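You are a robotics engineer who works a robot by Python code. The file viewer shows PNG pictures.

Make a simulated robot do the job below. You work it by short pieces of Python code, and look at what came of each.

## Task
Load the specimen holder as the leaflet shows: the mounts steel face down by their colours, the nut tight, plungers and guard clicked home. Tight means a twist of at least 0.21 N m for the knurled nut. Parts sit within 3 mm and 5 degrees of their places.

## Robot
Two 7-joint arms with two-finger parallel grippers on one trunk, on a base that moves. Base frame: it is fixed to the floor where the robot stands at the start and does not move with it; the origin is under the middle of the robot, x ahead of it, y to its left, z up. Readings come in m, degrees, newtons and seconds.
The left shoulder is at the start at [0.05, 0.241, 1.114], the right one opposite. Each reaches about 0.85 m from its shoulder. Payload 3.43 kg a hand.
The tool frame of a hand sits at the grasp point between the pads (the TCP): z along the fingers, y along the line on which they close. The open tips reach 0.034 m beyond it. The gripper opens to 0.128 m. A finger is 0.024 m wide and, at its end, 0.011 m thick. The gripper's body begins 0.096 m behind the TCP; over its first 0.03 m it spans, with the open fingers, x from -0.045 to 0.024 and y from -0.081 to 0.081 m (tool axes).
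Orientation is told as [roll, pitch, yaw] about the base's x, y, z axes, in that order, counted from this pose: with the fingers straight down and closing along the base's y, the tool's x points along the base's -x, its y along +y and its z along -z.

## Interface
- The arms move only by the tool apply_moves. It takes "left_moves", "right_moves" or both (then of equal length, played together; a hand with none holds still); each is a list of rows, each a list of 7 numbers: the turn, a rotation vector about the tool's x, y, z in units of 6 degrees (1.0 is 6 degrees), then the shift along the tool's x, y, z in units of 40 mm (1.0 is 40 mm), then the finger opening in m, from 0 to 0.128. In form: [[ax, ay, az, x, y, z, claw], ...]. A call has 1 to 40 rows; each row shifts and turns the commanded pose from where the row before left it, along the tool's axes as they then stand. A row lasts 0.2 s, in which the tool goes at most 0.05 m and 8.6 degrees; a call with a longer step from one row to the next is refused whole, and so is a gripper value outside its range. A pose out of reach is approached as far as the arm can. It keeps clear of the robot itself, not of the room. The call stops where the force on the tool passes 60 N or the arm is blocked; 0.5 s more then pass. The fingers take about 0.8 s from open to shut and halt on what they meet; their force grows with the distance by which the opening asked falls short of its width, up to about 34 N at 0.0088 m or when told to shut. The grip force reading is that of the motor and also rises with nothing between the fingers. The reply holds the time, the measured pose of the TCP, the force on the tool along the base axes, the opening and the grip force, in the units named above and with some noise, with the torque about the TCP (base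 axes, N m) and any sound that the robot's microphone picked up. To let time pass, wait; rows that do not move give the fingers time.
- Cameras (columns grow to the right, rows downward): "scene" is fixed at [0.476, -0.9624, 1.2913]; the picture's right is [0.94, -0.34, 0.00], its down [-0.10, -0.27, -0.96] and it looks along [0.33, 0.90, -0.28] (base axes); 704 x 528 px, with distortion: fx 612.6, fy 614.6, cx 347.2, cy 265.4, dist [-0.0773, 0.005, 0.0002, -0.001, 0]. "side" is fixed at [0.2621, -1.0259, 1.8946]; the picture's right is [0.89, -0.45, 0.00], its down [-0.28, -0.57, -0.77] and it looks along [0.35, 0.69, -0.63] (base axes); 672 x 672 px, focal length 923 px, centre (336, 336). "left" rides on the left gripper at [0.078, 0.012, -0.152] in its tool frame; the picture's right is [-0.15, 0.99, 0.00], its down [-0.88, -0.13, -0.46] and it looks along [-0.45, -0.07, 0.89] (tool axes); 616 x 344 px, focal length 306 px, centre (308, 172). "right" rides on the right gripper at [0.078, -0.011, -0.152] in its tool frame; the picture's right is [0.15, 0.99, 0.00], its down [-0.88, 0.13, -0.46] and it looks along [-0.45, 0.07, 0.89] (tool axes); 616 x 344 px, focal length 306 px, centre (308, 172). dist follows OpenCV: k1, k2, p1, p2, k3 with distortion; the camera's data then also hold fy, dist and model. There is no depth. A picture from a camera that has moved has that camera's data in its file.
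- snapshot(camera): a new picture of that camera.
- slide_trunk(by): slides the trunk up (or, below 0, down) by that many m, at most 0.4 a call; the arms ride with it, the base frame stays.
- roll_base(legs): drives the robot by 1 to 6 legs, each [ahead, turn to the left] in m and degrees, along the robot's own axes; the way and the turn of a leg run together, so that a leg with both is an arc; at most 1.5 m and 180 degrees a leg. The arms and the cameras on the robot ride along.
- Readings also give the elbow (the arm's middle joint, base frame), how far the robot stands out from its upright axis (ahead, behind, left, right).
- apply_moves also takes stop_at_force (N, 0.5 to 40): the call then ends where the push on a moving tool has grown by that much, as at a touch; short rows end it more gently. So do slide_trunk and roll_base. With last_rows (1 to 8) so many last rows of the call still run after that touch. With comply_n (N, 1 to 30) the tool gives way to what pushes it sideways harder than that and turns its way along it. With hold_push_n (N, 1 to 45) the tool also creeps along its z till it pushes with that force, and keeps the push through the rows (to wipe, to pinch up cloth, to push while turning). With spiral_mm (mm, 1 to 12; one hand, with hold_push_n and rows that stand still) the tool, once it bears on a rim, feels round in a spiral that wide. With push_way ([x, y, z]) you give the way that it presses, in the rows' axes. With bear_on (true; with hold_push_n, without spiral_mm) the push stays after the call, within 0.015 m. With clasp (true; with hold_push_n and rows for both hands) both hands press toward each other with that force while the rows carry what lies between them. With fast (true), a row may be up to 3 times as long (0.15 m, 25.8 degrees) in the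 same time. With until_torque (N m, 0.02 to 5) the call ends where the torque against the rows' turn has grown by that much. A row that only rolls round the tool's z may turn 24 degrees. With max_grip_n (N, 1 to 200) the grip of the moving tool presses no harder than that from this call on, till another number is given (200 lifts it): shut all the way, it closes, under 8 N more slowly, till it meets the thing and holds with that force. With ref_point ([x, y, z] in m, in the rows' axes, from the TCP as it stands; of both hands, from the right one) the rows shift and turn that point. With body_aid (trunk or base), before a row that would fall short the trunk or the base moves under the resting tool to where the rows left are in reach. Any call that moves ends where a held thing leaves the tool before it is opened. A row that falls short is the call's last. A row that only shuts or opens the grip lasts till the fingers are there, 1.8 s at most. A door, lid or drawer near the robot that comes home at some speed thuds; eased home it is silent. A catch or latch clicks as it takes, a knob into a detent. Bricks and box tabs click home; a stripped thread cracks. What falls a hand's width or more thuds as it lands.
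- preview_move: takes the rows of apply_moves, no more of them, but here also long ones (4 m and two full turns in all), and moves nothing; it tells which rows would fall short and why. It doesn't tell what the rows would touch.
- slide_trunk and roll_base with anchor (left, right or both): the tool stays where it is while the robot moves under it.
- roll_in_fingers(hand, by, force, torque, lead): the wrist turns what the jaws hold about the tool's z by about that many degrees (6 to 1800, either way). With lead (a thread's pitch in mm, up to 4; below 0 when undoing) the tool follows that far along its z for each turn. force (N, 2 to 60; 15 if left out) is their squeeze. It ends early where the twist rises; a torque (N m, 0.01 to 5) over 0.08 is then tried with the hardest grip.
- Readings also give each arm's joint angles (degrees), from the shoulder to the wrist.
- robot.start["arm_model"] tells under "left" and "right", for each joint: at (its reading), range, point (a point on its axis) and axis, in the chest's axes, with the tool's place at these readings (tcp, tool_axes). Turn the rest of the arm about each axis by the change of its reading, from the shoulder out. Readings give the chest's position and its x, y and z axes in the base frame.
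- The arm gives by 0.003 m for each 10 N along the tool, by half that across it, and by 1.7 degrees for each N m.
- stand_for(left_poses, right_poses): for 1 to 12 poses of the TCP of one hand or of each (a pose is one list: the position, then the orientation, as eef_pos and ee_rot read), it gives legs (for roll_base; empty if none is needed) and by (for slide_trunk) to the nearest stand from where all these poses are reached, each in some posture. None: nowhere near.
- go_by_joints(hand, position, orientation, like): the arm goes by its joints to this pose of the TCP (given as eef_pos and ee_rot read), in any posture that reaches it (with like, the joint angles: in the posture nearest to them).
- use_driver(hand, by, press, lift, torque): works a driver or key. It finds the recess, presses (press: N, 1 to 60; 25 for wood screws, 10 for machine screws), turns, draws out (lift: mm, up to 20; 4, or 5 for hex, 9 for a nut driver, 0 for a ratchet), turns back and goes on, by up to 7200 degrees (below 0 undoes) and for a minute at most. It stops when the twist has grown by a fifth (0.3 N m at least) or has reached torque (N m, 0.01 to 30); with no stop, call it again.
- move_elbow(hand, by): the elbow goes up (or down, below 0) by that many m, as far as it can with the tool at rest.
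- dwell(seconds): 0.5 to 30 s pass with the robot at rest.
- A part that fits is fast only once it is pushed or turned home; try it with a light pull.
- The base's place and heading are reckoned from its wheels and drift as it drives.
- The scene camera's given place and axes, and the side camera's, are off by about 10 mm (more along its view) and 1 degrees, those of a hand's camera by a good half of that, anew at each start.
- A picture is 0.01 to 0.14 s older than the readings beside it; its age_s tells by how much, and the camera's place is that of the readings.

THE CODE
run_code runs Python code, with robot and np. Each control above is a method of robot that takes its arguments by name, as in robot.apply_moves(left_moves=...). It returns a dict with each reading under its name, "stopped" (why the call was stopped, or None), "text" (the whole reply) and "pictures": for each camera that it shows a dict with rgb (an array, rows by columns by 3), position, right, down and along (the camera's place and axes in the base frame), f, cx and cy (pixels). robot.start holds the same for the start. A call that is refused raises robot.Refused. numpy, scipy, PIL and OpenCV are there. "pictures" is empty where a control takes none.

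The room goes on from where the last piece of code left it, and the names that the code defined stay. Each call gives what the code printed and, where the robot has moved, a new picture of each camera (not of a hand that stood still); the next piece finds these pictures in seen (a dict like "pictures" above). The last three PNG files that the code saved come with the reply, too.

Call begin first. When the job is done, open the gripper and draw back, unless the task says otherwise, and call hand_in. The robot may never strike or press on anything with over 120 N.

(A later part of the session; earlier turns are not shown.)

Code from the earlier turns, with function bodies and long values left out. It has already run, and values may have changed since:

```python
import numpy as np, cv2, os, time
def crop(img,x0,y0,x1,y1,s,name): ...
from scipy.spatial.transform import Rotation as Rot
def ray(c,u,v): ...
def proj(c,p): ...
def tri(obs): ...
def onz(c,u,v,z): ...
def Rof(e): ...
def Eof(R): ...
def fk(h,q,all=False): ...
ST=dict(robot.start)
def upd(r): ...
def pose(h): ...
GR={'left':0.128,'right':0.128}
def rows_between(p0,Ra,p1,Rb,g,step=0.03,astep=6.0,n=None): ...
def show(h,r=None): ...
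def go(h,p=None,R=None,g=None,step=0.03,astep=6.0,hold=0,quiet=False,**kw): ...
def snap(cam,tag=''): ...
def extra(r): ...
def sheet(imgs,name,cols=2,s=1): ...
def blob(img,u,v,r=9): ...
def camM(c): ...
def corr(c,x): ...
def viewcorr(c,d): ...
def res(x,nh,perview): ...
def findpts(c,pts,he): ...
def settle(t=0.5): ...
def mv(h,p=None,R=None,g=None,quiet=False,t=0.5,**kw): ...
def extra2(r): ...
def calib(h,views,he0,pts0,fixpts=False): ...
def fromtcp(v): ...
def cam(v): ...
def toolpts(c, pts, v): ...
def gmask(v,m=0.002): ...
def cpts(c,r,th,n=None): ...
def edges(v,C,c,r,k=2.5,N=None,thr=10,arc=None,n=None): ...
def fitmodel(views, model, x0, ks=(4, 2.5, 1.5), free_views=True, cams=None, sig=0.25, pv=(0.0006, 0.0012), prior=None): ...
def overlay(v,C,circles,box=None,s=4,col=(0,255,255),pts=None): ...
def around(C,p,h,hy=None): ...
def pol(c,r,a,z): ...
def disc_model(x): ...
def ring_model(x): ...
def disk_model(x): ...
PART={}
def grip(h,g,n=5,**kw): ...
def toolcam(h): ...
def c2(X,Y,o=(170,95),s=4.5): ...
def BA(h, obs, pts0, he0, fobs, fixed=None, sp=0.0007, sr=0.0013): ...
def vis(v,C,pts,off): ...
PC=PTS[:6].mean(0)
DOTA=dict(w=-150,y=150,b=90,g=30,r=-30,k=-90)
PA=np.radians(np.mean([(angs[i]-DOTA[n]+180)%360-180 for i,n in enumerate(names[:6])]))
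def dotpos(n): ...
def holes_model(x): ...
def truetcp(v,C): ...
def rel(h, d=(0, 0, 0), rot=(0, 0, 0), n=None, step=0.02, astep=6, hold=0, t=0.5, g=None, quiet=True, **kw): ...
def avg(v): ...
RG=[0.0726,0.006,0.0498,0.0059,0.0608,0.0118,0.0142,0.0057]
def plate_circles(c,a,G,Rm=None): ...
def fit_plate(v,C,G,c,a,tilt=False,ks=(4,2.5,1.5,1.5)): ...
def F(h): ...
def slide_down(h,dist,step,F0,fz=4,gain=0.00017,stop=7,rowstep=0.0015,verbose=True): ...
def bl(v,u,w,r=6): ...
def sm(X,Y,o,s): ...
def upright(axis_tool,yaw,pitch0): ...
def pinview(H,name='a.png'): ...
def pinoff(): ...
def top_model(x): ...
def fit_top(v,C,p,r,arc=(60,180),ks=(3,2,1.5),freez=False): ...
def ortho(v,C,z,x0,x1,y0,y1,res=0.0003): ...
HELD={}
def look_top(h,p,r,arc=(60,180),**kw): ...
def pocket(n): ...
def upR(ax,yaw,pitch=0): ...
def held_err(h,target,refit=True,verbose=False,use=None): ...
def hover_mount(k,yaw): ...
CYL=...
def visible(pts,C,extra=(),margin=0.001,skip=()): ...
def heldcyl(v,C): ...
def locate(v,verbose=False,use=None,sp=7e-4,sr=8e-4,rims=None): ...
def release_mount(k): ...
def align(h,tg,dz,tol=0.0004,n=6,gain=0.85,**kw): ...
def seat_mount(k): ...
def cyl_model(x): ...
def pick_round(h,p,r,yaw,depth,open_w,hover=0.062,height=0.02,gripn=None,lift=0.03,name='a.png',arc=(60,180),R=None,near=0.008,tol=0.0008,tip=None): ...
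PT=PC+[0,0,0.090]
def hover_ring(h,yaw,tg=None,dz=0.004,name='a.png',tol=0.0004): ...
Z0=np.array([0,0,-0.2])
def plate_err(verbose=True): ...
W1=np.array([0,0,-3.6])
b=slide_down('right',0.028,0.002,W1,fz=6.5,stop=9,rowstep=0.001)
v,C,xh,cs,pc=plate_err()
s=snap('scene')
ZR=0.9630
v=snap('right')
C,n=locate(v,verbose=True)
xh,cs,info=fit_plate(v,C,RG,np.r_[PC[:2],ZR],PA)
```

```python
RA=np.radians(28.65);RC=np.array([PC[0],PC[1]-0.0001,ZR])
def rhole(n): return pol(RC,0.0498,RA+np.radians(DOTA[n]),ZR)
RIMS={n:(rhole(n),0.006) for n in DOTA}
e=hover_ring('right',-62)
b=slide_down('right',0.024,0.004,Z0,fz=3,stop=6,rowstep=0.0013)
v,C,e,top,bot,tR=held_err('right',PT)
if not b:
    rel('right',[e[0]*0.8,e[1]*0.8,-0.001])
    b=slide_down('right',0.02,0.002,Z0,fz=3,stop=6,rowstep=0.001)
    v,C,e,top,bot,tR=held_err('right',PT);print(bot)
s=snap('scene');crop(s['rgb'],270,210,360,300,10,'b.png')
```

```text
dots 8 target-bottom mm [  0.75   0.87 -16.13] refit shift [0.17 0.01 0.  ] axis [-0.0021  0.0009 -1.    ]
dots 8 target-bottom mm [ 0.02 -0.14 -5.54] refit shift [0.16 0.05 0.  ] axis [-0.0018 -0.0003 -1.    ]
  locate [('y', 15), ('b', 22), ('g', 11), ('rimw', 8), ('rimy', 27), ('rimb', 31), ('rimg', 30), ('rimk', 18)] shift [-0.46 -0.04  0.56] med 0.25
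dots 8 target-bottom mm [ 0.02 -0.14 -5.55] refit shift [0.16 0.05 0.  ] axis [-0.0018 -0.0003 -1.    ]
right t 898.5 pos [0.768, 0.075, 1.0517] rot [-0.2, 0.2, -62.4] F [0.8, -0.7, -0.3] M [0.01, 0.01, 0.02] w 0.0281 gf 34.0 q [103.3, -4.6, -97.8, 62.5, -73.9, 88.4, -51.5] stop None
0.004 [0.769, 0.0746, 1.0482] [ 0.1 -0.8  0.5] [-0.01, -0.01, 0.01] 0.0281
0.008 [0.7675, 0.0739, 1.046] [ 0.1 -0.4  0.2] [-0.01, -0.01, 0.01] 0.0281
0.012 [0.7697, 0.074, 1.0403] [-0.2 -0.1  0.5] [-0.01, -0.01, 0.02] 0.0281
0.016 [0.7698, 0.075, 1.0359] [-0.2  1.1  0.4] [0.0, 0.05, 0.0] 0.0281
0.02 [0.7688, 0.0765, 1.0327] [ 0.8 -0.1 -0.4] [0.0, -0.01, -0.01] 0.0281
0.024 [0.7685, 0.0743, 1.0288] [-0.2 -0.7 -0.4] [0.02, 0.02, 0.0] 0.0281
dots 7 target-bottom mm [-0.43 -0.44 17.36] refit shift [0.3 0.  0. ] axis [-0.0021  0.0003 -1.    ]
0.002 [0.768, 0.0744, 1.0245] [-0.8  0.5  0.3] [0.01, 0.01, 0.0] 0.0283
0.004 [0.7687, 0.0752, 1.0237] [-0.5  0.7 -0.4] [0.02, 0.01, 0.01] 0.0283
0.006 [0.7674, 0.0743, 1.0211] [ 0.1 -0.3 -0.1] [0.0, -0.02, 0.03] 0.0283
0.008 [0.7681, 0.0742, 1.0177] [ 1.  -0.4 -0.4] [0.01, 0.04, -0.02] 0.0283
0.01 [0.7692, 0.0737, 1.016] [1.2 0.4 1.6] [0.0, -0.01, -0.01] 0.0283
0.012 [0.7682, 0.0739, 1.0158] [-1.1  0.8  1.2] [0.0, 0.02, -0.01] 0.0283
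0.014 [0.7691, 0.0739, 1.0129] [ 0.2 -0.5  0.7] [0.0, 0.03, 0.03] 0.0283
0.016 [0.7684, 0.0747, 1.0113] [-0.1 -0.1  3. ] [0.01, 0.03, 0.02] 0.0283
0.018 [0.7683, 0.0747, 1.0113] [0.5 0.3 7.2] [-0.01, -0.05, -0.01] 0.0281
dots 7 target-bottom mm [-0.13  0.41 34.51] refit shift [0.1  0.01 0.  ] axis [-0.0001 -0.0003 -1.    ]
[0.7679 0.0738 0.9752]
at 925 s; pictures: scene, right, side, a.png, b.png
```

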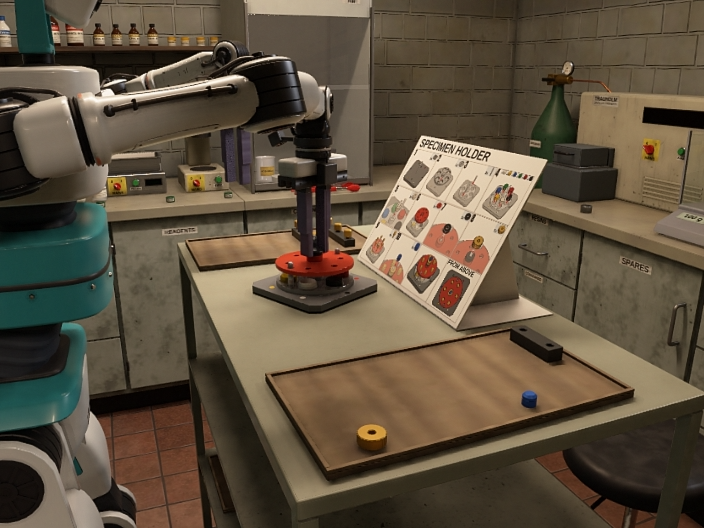

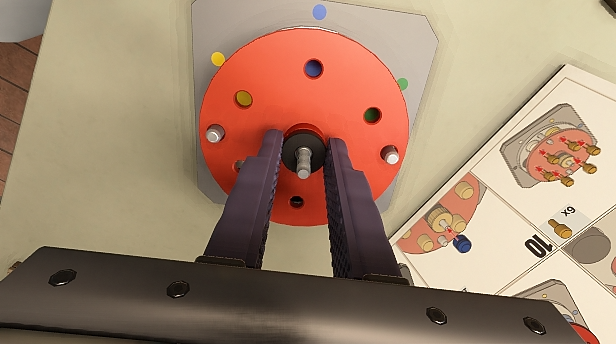

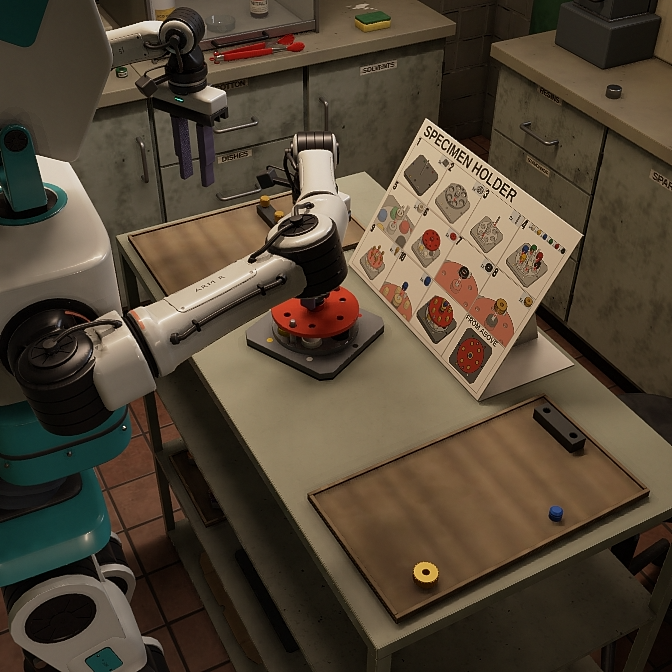

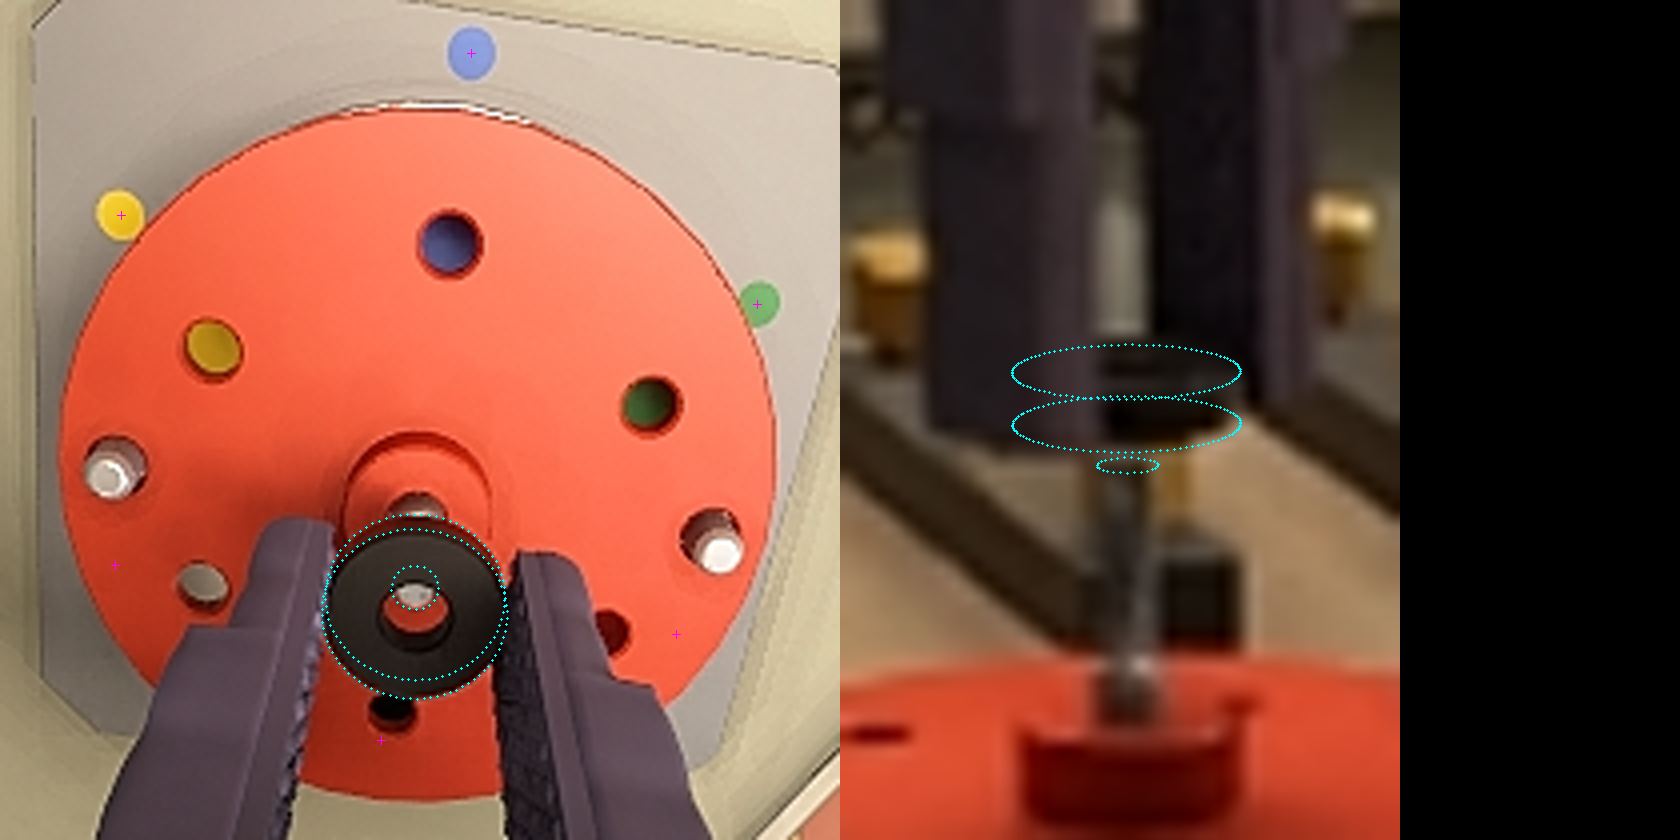

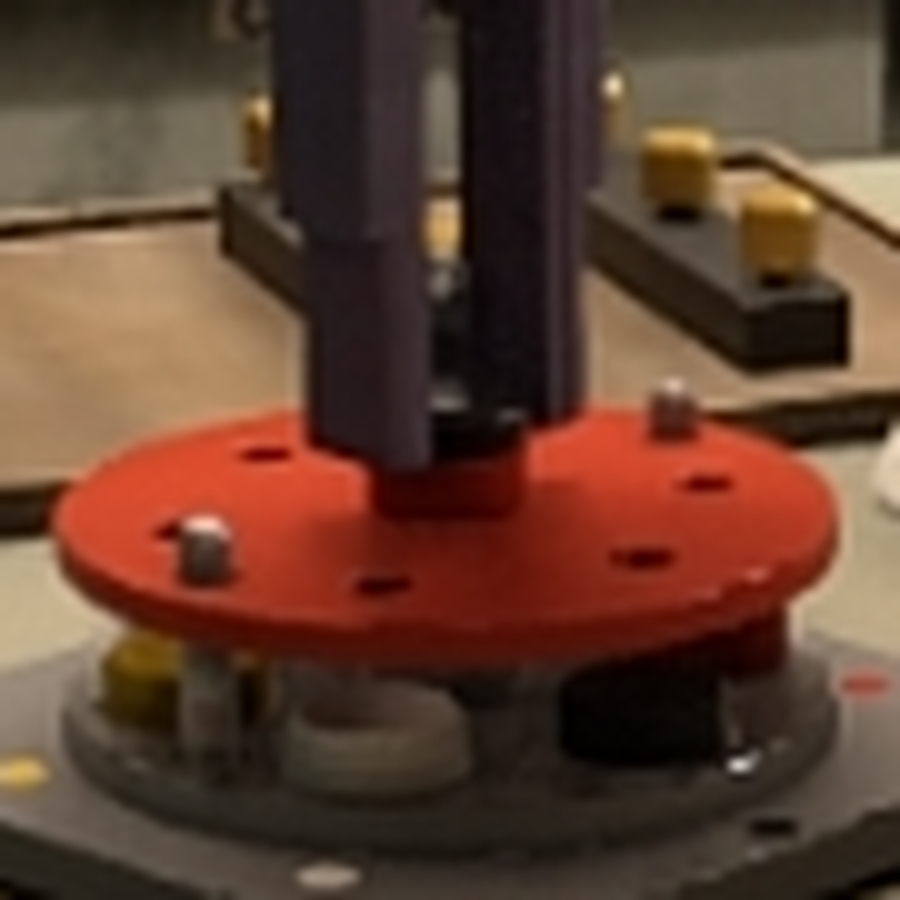

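```python
rel('right',[0,0,0.0015]);grip('right',0.044);HELD.pop('right')
CYL['wash']=(PC[:2],0.015,0.975,0.983)
rel('right',[0,0,0.07],step=0.012)
v=snap('right');C,n=locate(v);x,info=fit_top(v,C,np.r_[PC[:2],0.982],0.0149);print('washer',(x-PC)*1000)
sheet([overlay(v,C,[(x,0.0149,None)],around(C,x,40),8)],'b.png',1)
mv('right',[0.70,-0.35,1.06],[0,0,-87.3],g=0.044,quiet=True)
pick_round('right',PART['nut'][:3],0.0158,-87.3,0.0095,0.044,height=0.013,near=0.006,arc=None,lift=0.04,tol=0.0005)
```

```text
right t 928.0 pos [0.7683, 0.0746, 1.0114] rot [-0.2, 0.1, -62.4] F [0.3, -0.1, 0.6] M [0.01, -0.02, 0.0] w 0.0442 gf 0.1 q [99.7, -4.3, -100.0, 63.9, -76.3, 84.8, -50.7] stop None
washer [ 0.1514 -0.3198 62.28  ]
hover [ 0.6819 -0.4383  0.9235] 0.288 [  0.8   0.  -36.4]
near [ 0.682  -0.4393  0.9235] 0.298 [  0.8  -0.7 -15.2]
near [ 0.6823 -0.4388  0.9235] 0.298 [  0.1   0.4 -16.7]
down [ 0.6812 -0.4384  0.9235] 0.311 [-0.  -0.2  2.3]
right t 945.5 pos [0.681, -0.4382, 0.9475] rot [-0.2, 0.2, -87.8] F [-0.7, 0.3, 1.0] M [-0.02, -0.01, 0.0] w 0.0308 gf 33.8 q [97.3, 80.2, -105.5, 103.8, -90.6, 81.8, -68.6] stop None
gripped [ 0.6811 -0.4385  0.9235] 0.219 [-0.4 -0.1 24.2]
right t 948.6 pos [0.6805, -0.4385, 0.9864] rot [-0.2, 0.2, -87.8] F [-0.1, 0.8, -1.6] M [0.0, 0.03, -0.03] w 0.0308 gf 34.1 q [100.5, 80.9, -101.8, 104.3, -88.5, 88.5, -68.8] stop None
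lifted 0.214 [-0.5  0.2 24.2]
at 949 s; pictures: scene, right, side, b.png, a.png
```

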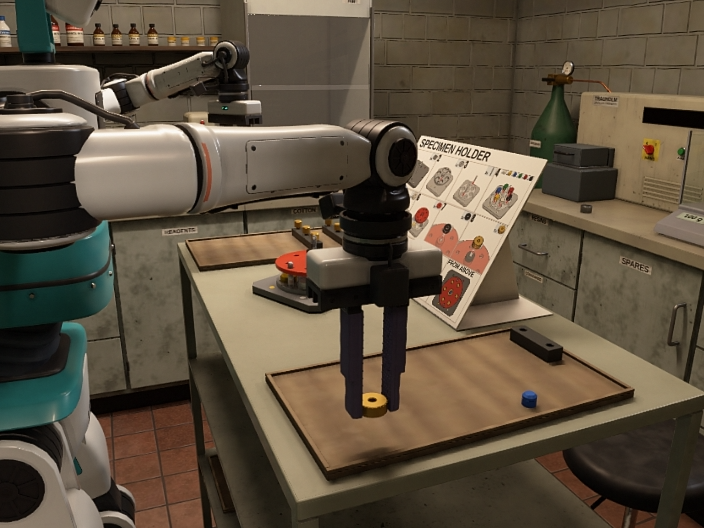

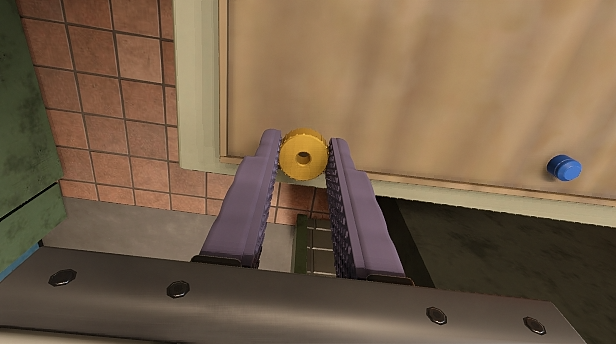

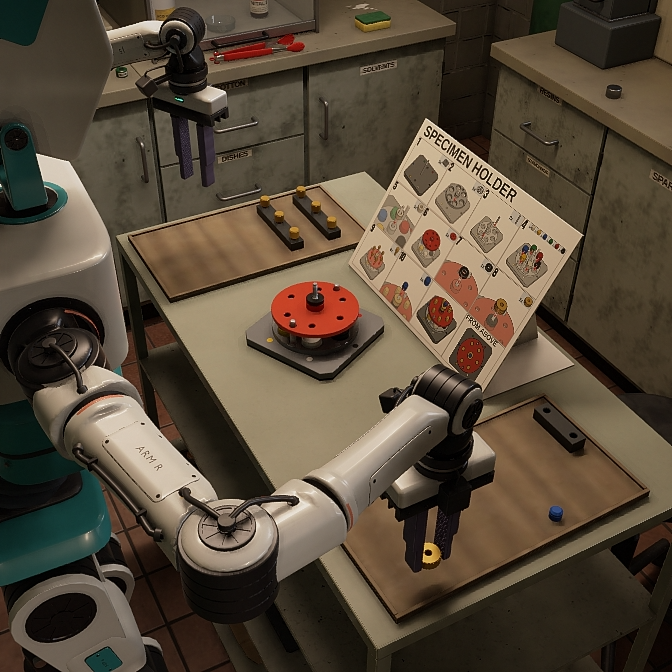

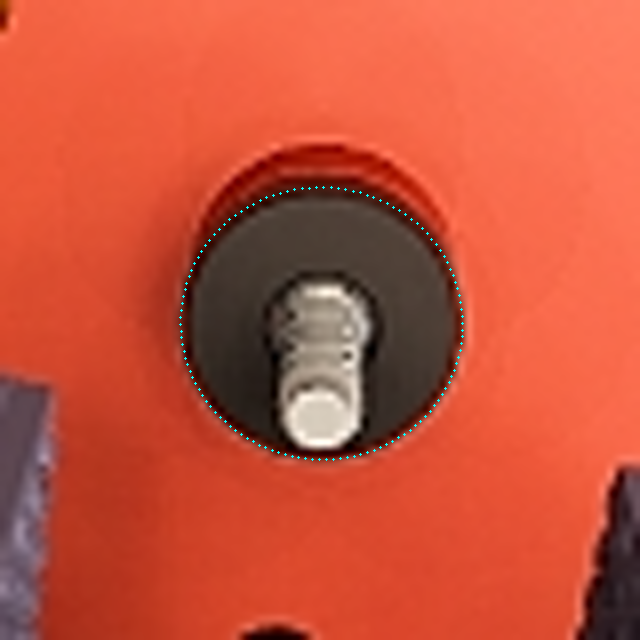

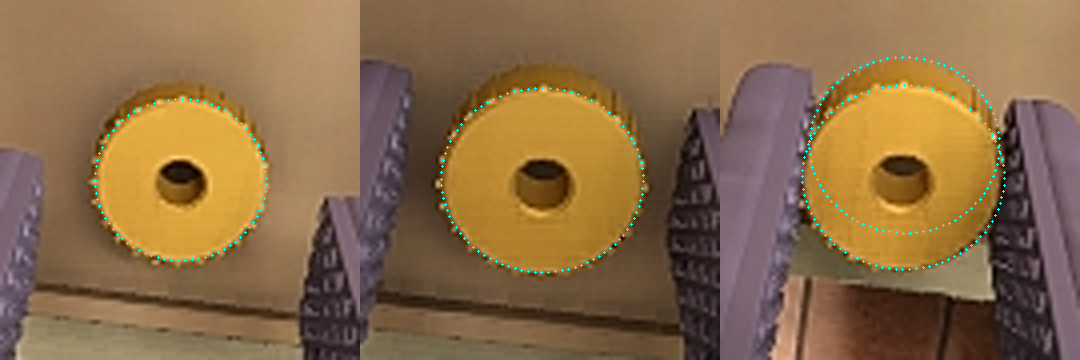

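```python
e=hover_ring('right',-20,tol=0.0003)
b=slide_down('right',0.022,0.0015,Z0,fz=3,stop=6,rowstep=0.00075)
v,C,e,top,bot,tR=held_err('right',PT);print(bot)
s=snap('scene');crop(s['rgb'],270,200,360,290,10,'b.png')
```

```text
dots 7 target-bottom mm [ -0.13  -2.69 -13.76] refit shift [-0.29  0.25 -0.  ] axis [ 0.0017 -0.0019 -1.    ]
dots 8 target-bottom mm [-0.66  0.61 -6.43] refit shift [-0.18  0.06 -0.  ] axis [ 0.0026 -0.0023 -1.    ]
dots 8 target-bottom mm [ 0.2   0.24 -4.49] refit shift [-0.18  0.12 -0.  ] axis [ 0.0025 -0.0022 -1.    ]
dots 8 target-bottom mm [ 0.12  0.09 -4.28] refit shift [-0.17  0.11 -0.  ] axis [ 0.0025 -0.0022 -1.    ]
  locate [('w', 10), ('y', 22), ('b', 18), ('rimw', 24), ('rimy', 30), ('rimb', 31), ('rimg', 19), ('rimr', 9)] shift [-0.14  0.48  0.07] med 0.2
dots 8 target-bottom mm [ 0.12  0.09 -4.3 ] refit shift [-0.16  0.1  -0.  ] axis [ 0.0024 -0.0022 -1.    ]
right t 962.1 pos [0.7674, 0.0739, 1.0511] rot [-0.2, 0.0, -19.8] F [-0.6, -0.2, -1.8] M [-0.02, -0.01, -0.02] w 0.0308 gf 33.7 q [101.3, -4.6, -95.0, 62.4, -77.3, 90.4, -93.5] stop None
0.0015 [0.7664, 0.0738, 1.0492] [ 0.7  0.7 -0.7] [-0.04, 0.01, -0.02] 0.0308
0.003 [0.7684, 0.0738, 1.0479] [ 0.4 -0.7 -0.1] [-0.02, 0.0, 0.01] 0.0308
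0.0045 [0.7669, 0.0746, 1.0463] [ 0.4  0.2 -0.3] [-0.02, 0.0, -0.02] 0.0308
0.006 [0.7688, 0.0752, 1.0445] [-0.6  0.3 -0.5] [0.0, -0.03, 0.0] 0.0308
0.0075 [0.7671, 0.075, 1.0443] [ 0.7 -0.3 -0.7] [-0.04, -0.01, 0.0] 0.0308
0.009 [0.7673, 0.075, 1.0437] [ 0.4 -0.7 -0.8] [-0.05, -0.02, -0.01] 0.0308
0.0105 [0.7681, 0.0744, 1.0408] [ 0.7  0.4 -1.3] [0.01, -0.02, -0.01] 0.0308
0.012 [0.7671, 0.076, 1.0391] [-0.3 -1.1  0.8] [0.0, 0.01, -0.03] 0.0308
0.0135 [0.7672, 0.0745, 1.0375] [-0.8  0.6 -0.2] [0.0, 0.02, 0.0] 0.0308
0.015 [0.7674, 0.0739, 1.0348] [ 1.  -0.5 -1.4] [-0.02, -0.02, 0.02] 0.0308
0.0165 [0.7672, 0.0741, 1.0333] [ 0.5  1.  -0.3] [0.02, 0.03, -0.02] 0.0308
0.018 [0.767, 0.0738, 1.0323] [ 1.5  0.9 -0.4] [0.0, -0.02, 0.04] 0.0308
0.0195 [0.767, 0.0737, 1.0322] [ 1.9  2.  -0.9] [0.05, -0.07, 0.02] 0.0308
0.021 [0.7672, 0.0737, 1.0299] [ 0.   0.1 -1.2] [0.01, 0.0, -0.01] 0.0308
0.022 [0.7682, 0.0731, 1.0281] [-1.   0.5 -0.1] [0.03, 0.03, 0.03] 0.0308
dots 8 target-bottom mm [ 0.17  0.37 18.34] refit shift [-0.02 -0.05  0.  ] axis [-0.0008  0.0017 -1.    ]
[0.7676 0.0738 0.9914]
at 985 s; pictures: scene, right, side, a.png, b.png
```

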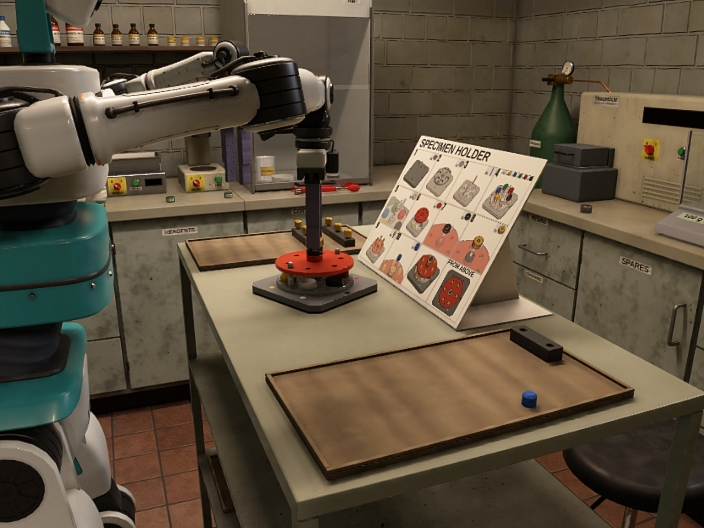

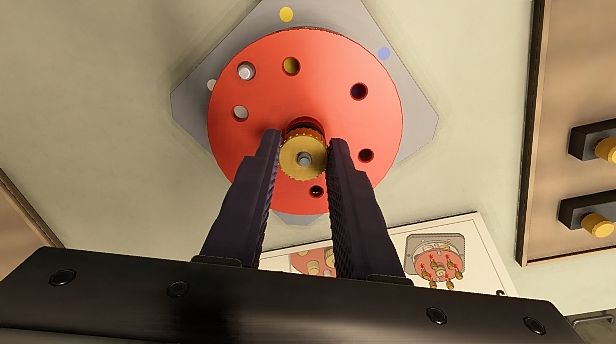

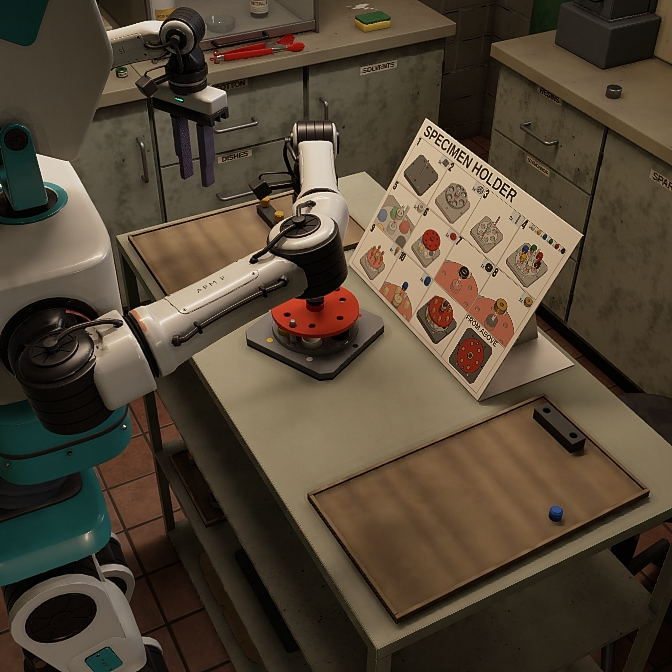

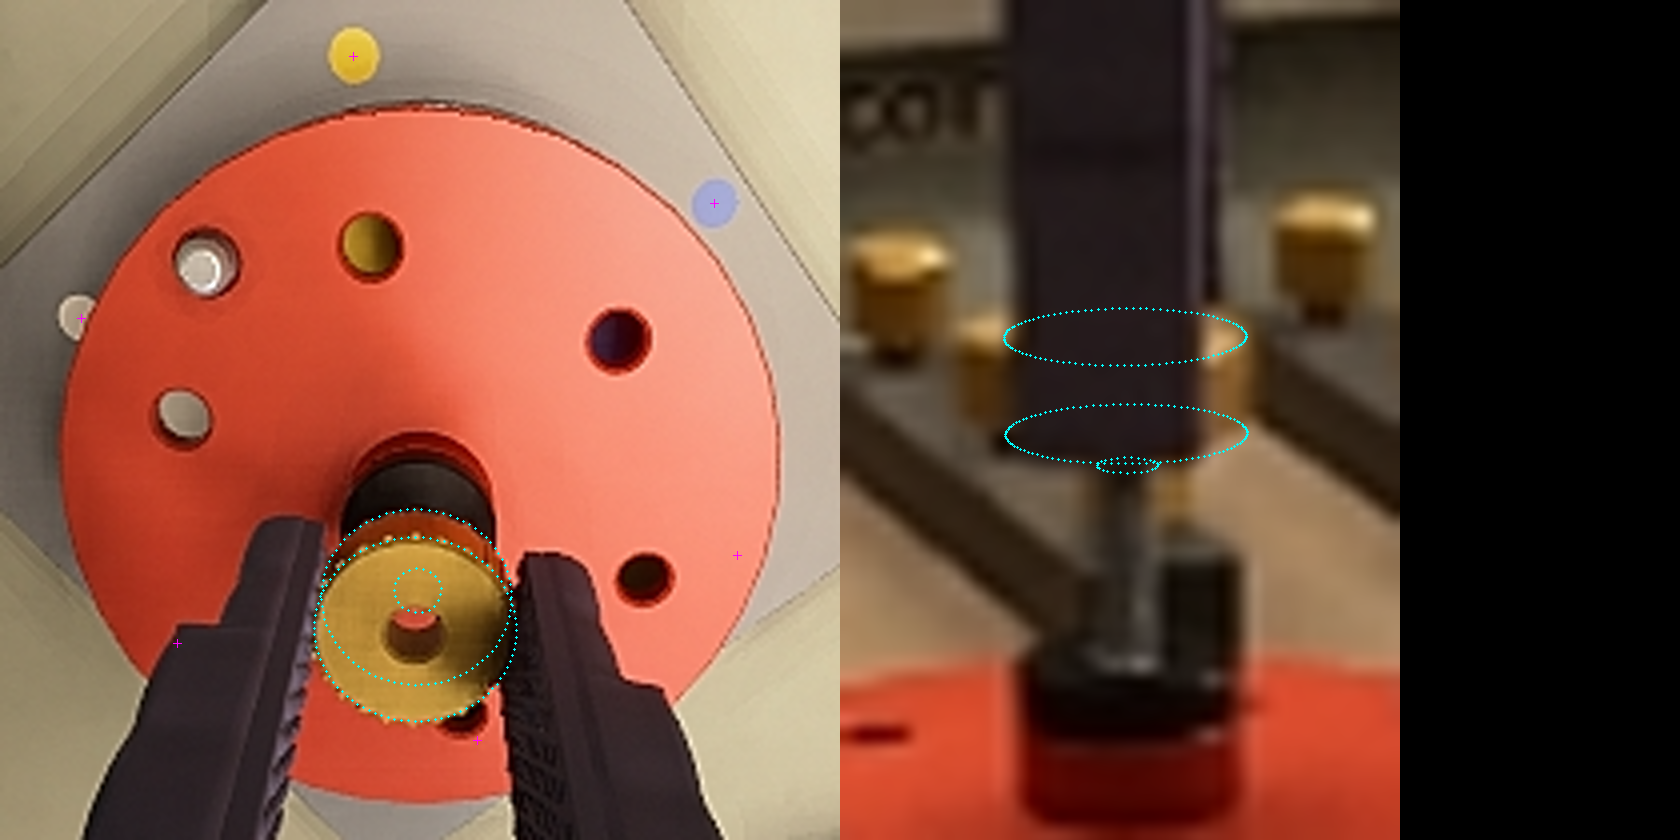

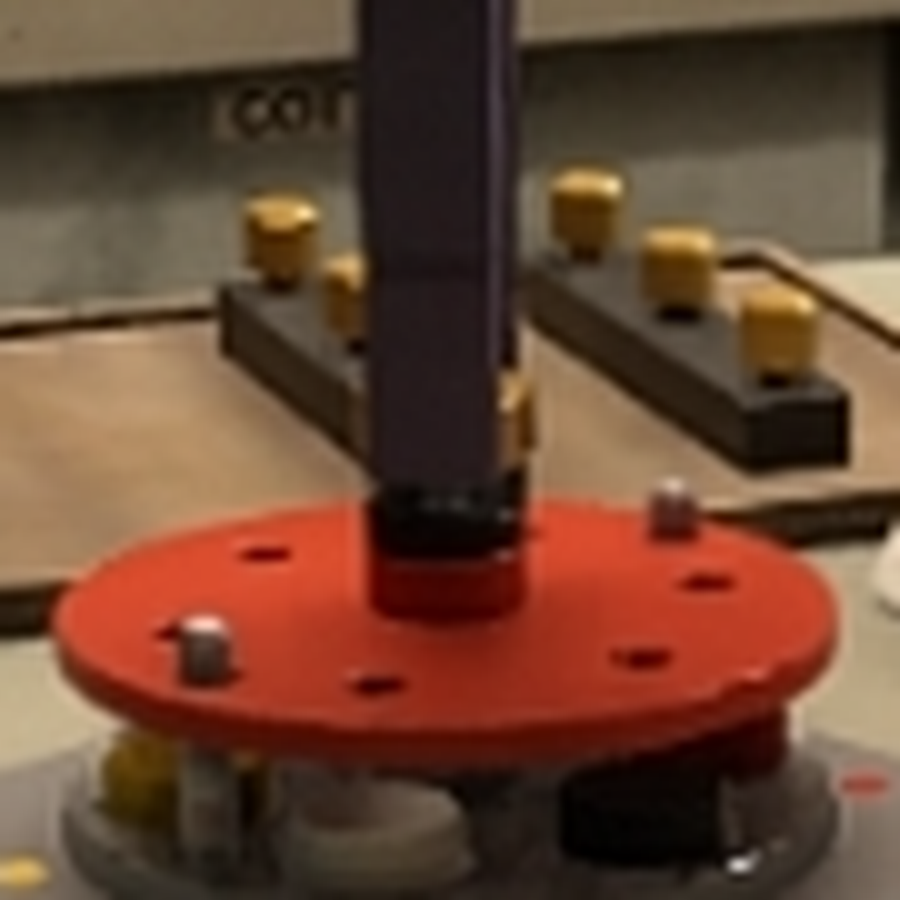

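```python
b=slide_down('right',0.012,0.001,np.array([0,0,-0.7]),fz=3,stop=6,rowstep=0.0005)
v,C,e,top,bot,tR=held_err('right',PT);print(bot);print(robot.preview_move(right_moves=[[0,0,40,0,0,0,0]])['text'])
```

```text
0.001 [0.7682, 0.0732, 1.0278] [ 0.3 -0.1 -0.4] [0.04, 0.01, 0.0] 0.0308
0.002 [0.7676, 0.0743, 1.0257] [ 0.3  0.4 -1.2] [-0.05, 0.0, 0.0] 0.0308
0.003 [0.7674, 0.0741, 1.0256] [0.1 2.1 0.6] [0.05, 0.01, 0.02] 0.0308
0.004 [0.7678, 0.074, 1.0233] [ 0.2  0.5 -0.2] [-0.04, 0.01, 0.0] 0.0308
0.005 [0.7679, 0.0738, 1.0244] [-0.4  1.6 -1.2] [0.0, -0.05, 0.03] 0.0308
0.006 [0.7679, 0.0738, 1.0244] [ 0.2 -0.1  3.1] [0.01, -0.03, 0.02] 0.0308
dots 8 target-bottom mm [ 0.09 -0.34 22.49] refit shift [0.11 0.07 0.  ] axis [ 0.0008  0.0018 -1.    ]
[0.7676 0.0745 0.9872]
every row is in reach
at 994 s; pictures: scene, right, side
```

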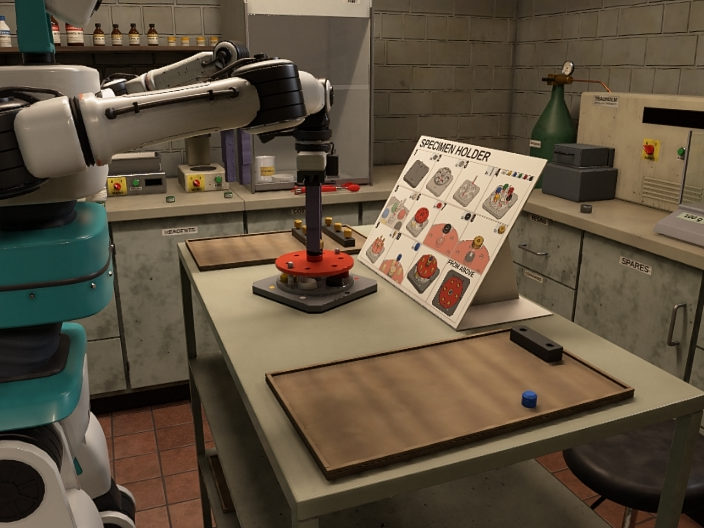

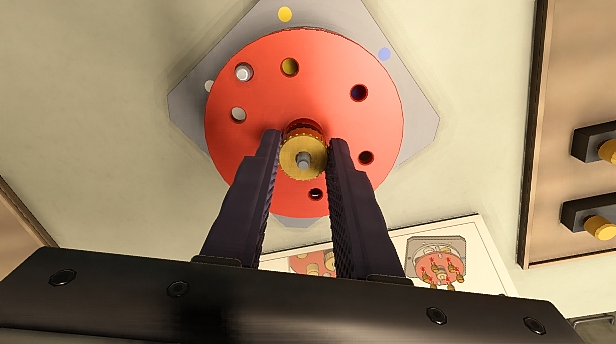

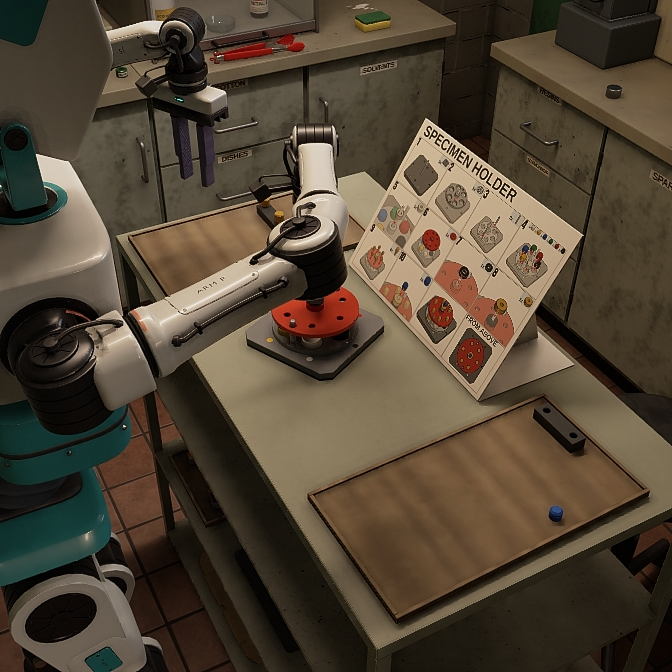

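```python
def turn(h,deg,lead=1.25,per=6,ut=0.12,ref=None,t=0.7,show_=True):
    n=max(1,int(np.ceil(abs(deg)/per)));row=[0,0,deg/n/6,0,0,lead/1000*deg/360/n/0.04,GR[h]]
    kw={}
    if ut:kw['until_torque']=ut
    if ref is not None:kw['ref_point']=[float(a) for a in ref]
    r=upd(robot.apply_moves(**{h+'_moves':[row]*n},**kw));st=r['stopped'];extra2(r);m0=r[h+'_moment'];settle(t);ST['stopped']=st
    if show_: print('yaw',ST[h+'_ee_rot'],'pos',ST[h+'_eef_pos'],'F',ST[h+'_contact_force'],'M end',m0,'M',ST[h+'_moment'],'w',ST[h+'_grip_width'],'q7',ST[h+'_joint angles'][6])
    return r
REF=[HELD['right']['o'][0],HELD['right']['o'][1]*0,0]
for i in range(6):
    r=turn('right',36,ref=REF)
    if r['stopped'] or np.linalg.norm(F('right'))>12: break
v,C,e,top,bot,tR=held_err('right',PT);print(bot)
```

```text
yaw [-0.1, 0.2, -56.1] pos [0.768, 0.0739, 1.0243] F [0.5, -0.3, 2.8] M end [0.01, -0.01, 0.01] M [-0.02, 0.05, 0.01] w 0.0308 q7 -56.9
yaw [-0.2, 0.0, -92.0] pos [0.7682, 0.074, 1.0241] F [0.2, -0.7, 0.3] M end [-0.01, -0.05, -0.01] M [-0.02, -0.03, -0.02] w 0.0308 q7 -21.6
yaw [-0.2, -0.1, -128.0] pos [0.7681, 0.0744, 1.0251] F [-0.1, 0.2, 2.7] M end [-0.02, 0.03, 0.03] M [0.0, 0.01, -0.02] w 0.0308 q7 14.0
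yaw [-0.1, -0.5, -163.8] pos [0.7684, 0.0742, 1.025] F [-2.5, 0.5, -0.9] M end [-0.04, 0.03, 0.0] M [0.0, 0.02, 0.0] w 0.0308 q7 48.5
yaw [0.0, -0.4, 160.3] pos [0.7684, 0.0739, 1.0249] F [-2.5, 0.9, 1.6] M end [0.01, 0.03, 0.03] M [-0.01, 0.0, 0.04] w 0.0308 q7 83.7
yaw [0.3, -0.4, 124.0] pos [0.7685, 0.074, 1.0238] F [-0.2, -0.4, -0.4] M end [0.02, 0.03, 0.04] M [0.02, 0.01, -0.04] w 0.0308 q7 119.2
dots 8 target-bottom mm [ 0.16  0.25 23.35] refit shift [ 0.17 -0.18 -0.  ] axis [-0.0125  0.0037 -0.9999]
[0.7676 0.0739 0.9864]
at 1007 s; pictures: scene, right, side
```

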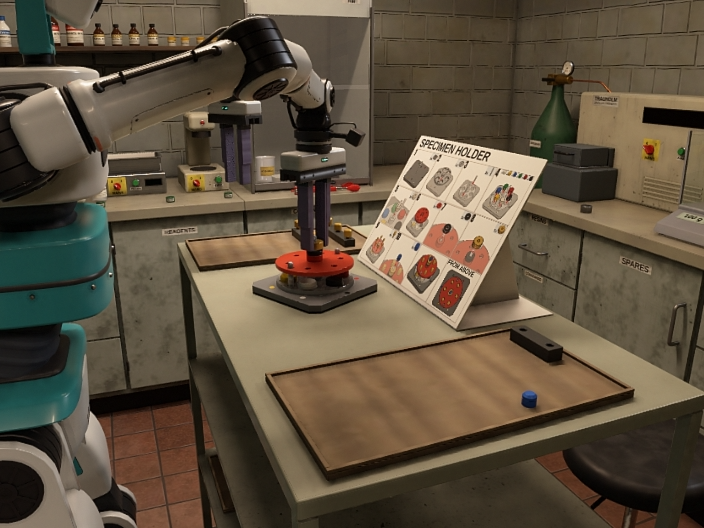

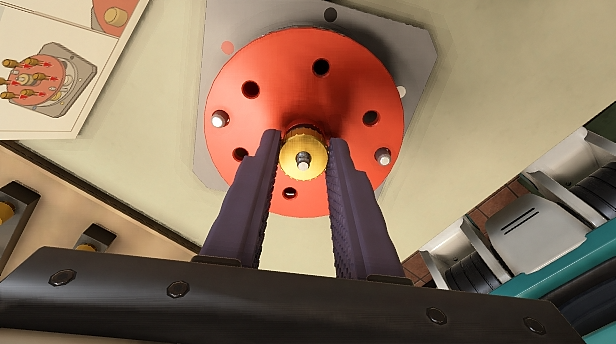

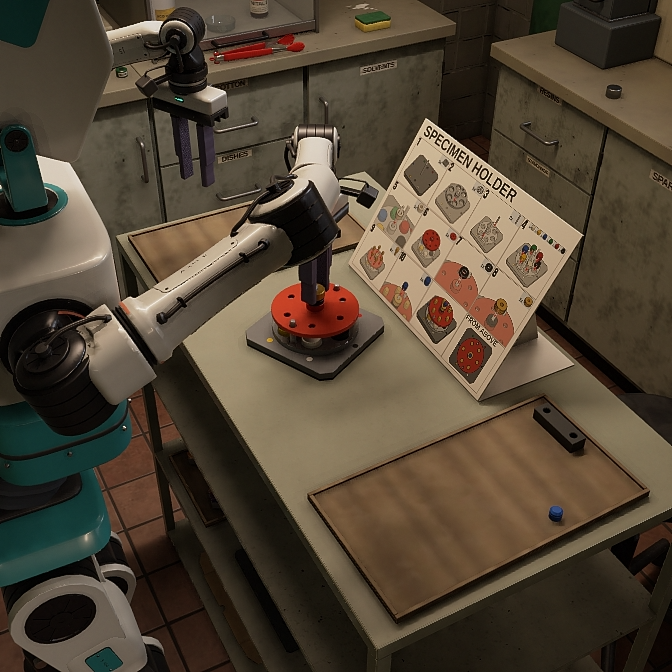

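```python
NUTR=0.0158
def nut_look():
    v=snap('right');C,n=locate(v);tp,tR=truetcp(v,C)
    # nut top height from its centre, which lies on the post's axis
    m=lambda x:[((PC[0],PC[1],x[0]),NUTR,(60,180))]
    x,_,info=fitmodel([v],m,[NZ],ks=(2.5,1.5),free_views=False,cams=[C]);return v,C,tp,tR,float(x[0]),info
def regrip(yaw=0,gn=8,back=None):
    global NZ
    grip('right',0.040);HELD.pop('right',None)
    y0=ST['right_ee_rot'][2];d=(yaw-y0)%360
    if d>5 and d<300:
        n=int(np.ceil(d/12));upd(robot.apply_moves(right_moves=[[0,0,-d/n/6,0,0,0,GR['right']]]*n));settle()
    for i in range(4):
        v,C,tp,tR,z,info=nut_look();NZ=z
        Rw=Rof([0,0,Eof(tR)[2]]);dR=np.degrees(Rot.from_matrix(Rw@tR.T).as_rotvec())
        e=np.r_[PC[:2],NZ+0.025]-tp;ea=PC[:2]-(tp+tR[:,2]*0.03)[:2]
        print(' nut top',round(z,4),info['med'],'tcp err',np.round(e*1000,2),'axis err',np.round(ea*1000,2),'tilt',np.round(dR,2))
        if np.linalg.norm(ea)<0.0005 and np.linalg.norm(dR)<0.4 and abs(e[2])<0.001: break
        rel('right',e*[0.85,0.85,1]+[0,0,0.002],rot=dR*0.7,t=0);rel('right',[0,0,-0.002],step=0.001)
    grip('right',0.0,n=8,max_grip_n=gn)
NZ=0.9994;tot=216
regrip(-5)
for i in range(6):
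    r=turn('right',40,ut=0.09,per=5)
    tot+=40
    if r['stopped'] or np.linalg.norm(F('right'))>10: break
print(nut_look()[4],tot)
```

```text
right t 1009.3 pos [0.7685, 0.074, 1.0238] rot [0.3, -0.4, 124.0] F [-0.1, -1.4, 0.1] M [-0.02, 0.01, 0.0] w 0.0397 gf 0.0 q [108.9, -6.6, -112.7, 63.4, -61.0, 77.7, 119.2] stop None
 nut top 0.9984 0.399 tcp err [0.09 0.03 0.19] axis err [0.14 0.11] tilt [ 0.14 -0.1  -0.  ]
right t 1017.3 pos [0.7684, 0.0744, 1.0236] rot [-0.2, 0.0, -4.9] F [0.6, -0.4, -1.0] M [0.01, 0.02, 0.0] w 0.0315 gf 9.6 q [98.2, -4.2, -95.8, 63.4, -79.7, 88.1, -107.7] stop None
yaw [0.0, 0.1, -44.9] pos [0.7683, 0.0742, 1.0234] F [-0.1, 0.2, -0.8] M end [0.0, 0.04, 0.05] M [0.03, -0.02, -0.03] w 0.0315 q7 -68.4
yaw [-0.3, 0.1, -85.3] pos [0.7686, 0.0733, 1.0219] F [-3.1, -1.0, 0.4] M end [-0.04, 0.11, -0.01] M [-0.06, 0.06, 0.03] w 0.0315 q7 -28.7
yaw [-0.4, -0.1, -124.8] pos [0.7683, 0.0733, 1.0219] F [-2.5, 0.3, -0.1] M end [-0.02, -0.02, 0.04] M [-0.03, 0.0, 0.0] w 0.0315 q7 10.5
yaw [-0.3, -0.6, -164.9] pos [0.7683, 0.0736, 1.0219] F [-2.9, 1.2, 0.7] M end [0.04, 0.11, 0.04] M [0.03, 0.09, 0.03] w 0.0315 q7 49.6
yaw [0.0, -0.2, 155.1] pos [0.769, 0.0733, 1.0218] F [-1.2, 0.2, 1.1] M end [0.0, -0.03, 0.03] M [0.02, 0.01, -0.02] w 0.0308 q7 88.9
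yaw [0.4, -0.2, 115.1] pos [0.7688, 0.0731, 1.0218] F [-1.3, 0.0, -0.2] M end [-0.04, 0.03, 0.08] M [0.01, 0.0, -0.04] w 0.0308 q7 127.5
0.9974867168466443 456
at 1033 s; pictures: scene, right, side
```

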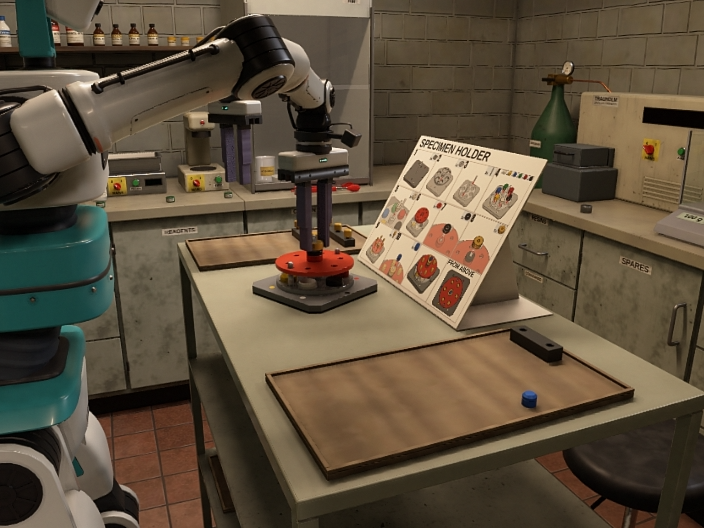

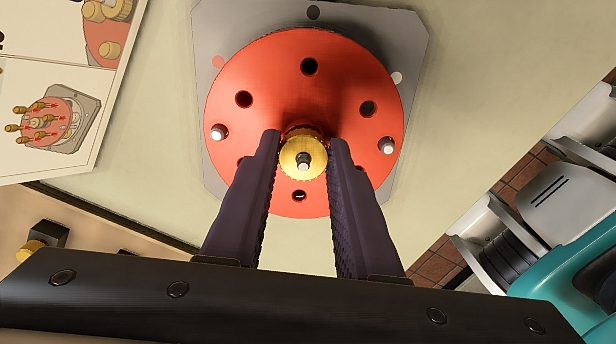

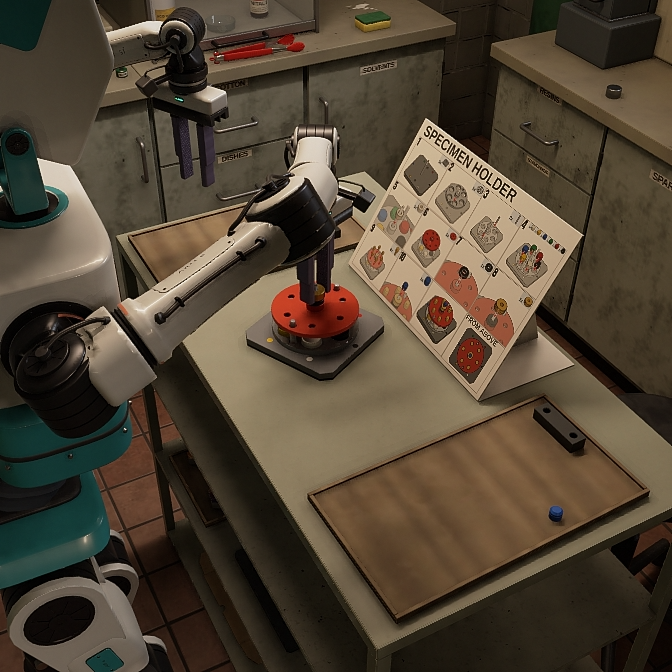

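```python
def stroke():
    global tot
    regrip(-5)
    for i in range(6):
        y0=ST['right_ee_rot'][2]
        r=turn('right',40,ut=0.10,per=5)
        tot+=(y0-ST['right_ee_rot'][2])%360
        if r['stopped'] or np.linalg.norm(F('right'))>10 or ST['right_moment'][2]>0.09: print('halt',tot);return True
    print('top',nut_look()[4],tot);return False
for k in range(2):
    if stroke(): break
```

```text
right t 1034.9 pos [0.7686, 0.0729, 1.0233] rot [0.4, -0.2, 115.1] F [0.3, 0.1, 0.1] M [-0.02, -0.01, 0.04] w 0.0402 gf 0.0 q [110.2, -7.2, -114.2, 62.9, -59.0, 77.4, 127.4] stop None
 nut top 0.9977 0.4 tcp err [-0.29  0.94 -0.8 ] axis err [-0.21  0.84] tilt [-0.2  -0.16  0.  ]
 nut top 0.9979 0.536 tcp err [-0.5  -0.58  0.61] axis err [-0.32 -0.43] tilt [ 0.29 -0.36 -0.  ]
 nut top 0.9981 0.583 tcp err [-0.41 -0.09  0.33] axis err [-0.26 -0.13] tilt [-0.06 -0.29  0.  ]
right t 1047.0 pos [0.769, 0.0738, 1.0219] rot [0.0, 0.3, -5.1] F [-0.5, 0.4, 0.7] M [0.02, 0.02, -0.03] w 0.0314 gf 8.4 q [98.7, -4.0, -95.4, 63.4, -79.4, 88.4, -107.7] stop None
yaw [0.1, -0.1, -45.0] pos [0.7686, 0.0736, 1.0218] F [2.6, 0.3, 0.7] M end [0.0, 0.0, 0.03] M [-0.04, -0.02, 0.01] w 0.0314 q7 -67.9
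yaw [0.2, -0.1, -84.9] pos [0.768, 0.0743, 1.0228] F [-0.2, -2.8, -0.2] M end [-0.07, 0.09, 0.0] M [-0.07, -0.03, 0.01] w 0.0314 q7 -28.3
yaw [-0.1, 0.1, -124.9] pos [0.7679, 0.0745, 1.0226] F [-1.4, -1.9, -1.0] M end [-0.02, 0.03, 0.01] M [-0.08, 0.04, 0.03] w 0.0314 q7 11.2
yaw [0.0, -0.2, -165.0] pos [0.7681, 0.0746, 1.0225] F [-0.8, -0.8, 0.3] M end [-0.04, 0.0, 0.06] M [-0.01, 0.02, -0.04] w 0.0314 q7 50.2
yaw [0.0, 0.0, 154.8] pos [0.7682, 0.0746, 1.0223] F [-0.9, 1.2, 0.6] M end [0.04, 0.0, 0.04] M [0.03, 0.02, -0.04] w 0.0314 q7 89.7
yaw [-0.2, 0.2, 115.1] pos [0.7678, 0.0736, 1.0217] F [-0.3, 0.1, 0.1] M end [0.0, 0.03, -0.02] M [0.04, 0.0, 0.04] w 0.0314 q7 127.9
top 0.9970748433848656 695.8
right t 1064.7 pos [0.7672, 0.0733, 1.023] rot [-0.2, 0.2, 115.1] F [0.8, -0.6, -0.8] M [-0.01, 0.01, 0.0] w 0.0403 gf 0.1 q [111.0, -7.3, -115.0, 63.9, -58.4, 76.4, 127.8] stop None
 nut top 0.997 0.621 tcp err [ 0.65  0.32 -0.66] axis err [0.53 0.23] tilt [-0.17  0.22 -0.  ]
 nut top 0.9973 0.585 tcp err [-0.07 -0.31 -0.25] axis err [ 0.03 -0.29] tilt [ 0.04 -0.2  -0.  ]
right t 1074.4 pos [0.7681, 0.0748, 1.0222] rot [-0.2, 0.2, -5.1] F [-0.3, -0.3, 0.0] M [0.01, 0.0, 0.03] w 0.0314 gf 9.5 q [99.6, -4.2, -96.2, 63.3, -78.2, 88.3, -107.9] stop None
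yaw [-0.3, 0.1, -45.0] pos [0.7682, 0.0749, 1.022] F [-0.2, -2.5, -0.9] M end [0.03, -0.04, 0.02] M [0.01, -0.02, 0.02] w 0.0314 q7 -68.5
yaw [-0.3, 0.0, -84.8] pos [0.7681, 0.0748, 1.0217] F [-0.3, 0.2, 3.3] M end [0.01, 0.01, 0.06] M [0.0, 0.06, -0.04] w 0.0314 q7 -28.6
yaw [-0.3, 0.0, -124.9] pos [0.7689, 0.0752, 1.0224] F [-0.2, 0.0, 0.0] M end [-0.02, -0.01, 0.02] M [-0.01, -0.02, -0.03] w 0.0314 q7 11.1
yaw [0.0, -0.4, -165.0] pos [0.769, 0.0754, 1.0223] F [-1.0, -2.2, -0.2] M end [-0.05, 0.01, 0.02] M [0.02, 0.05, 0.01] w 0.0315 q7 50.1
yaw [0.2, -0.3, 154.9] pos [0.7691, 0.0753, 1.0221] F [-0.5, 0.3, -0.1] M end [0.06, 0.0, 0.05] M [0.0, -0.02, 0.01] w 0.0315 q7 89.2
yaw [0.2, -0.1, 114.9] pos [0.769, 0.0752, 1.0222] F [-2.9, -1.9, 0.1] M end [-0.03, 0.11, 0.03] M [-0.04, 0.06, 0.02] w 0.0315 q7 128.3
top 0.9961420769310388 935.8
at 1090 s; pictures: scene, side
```

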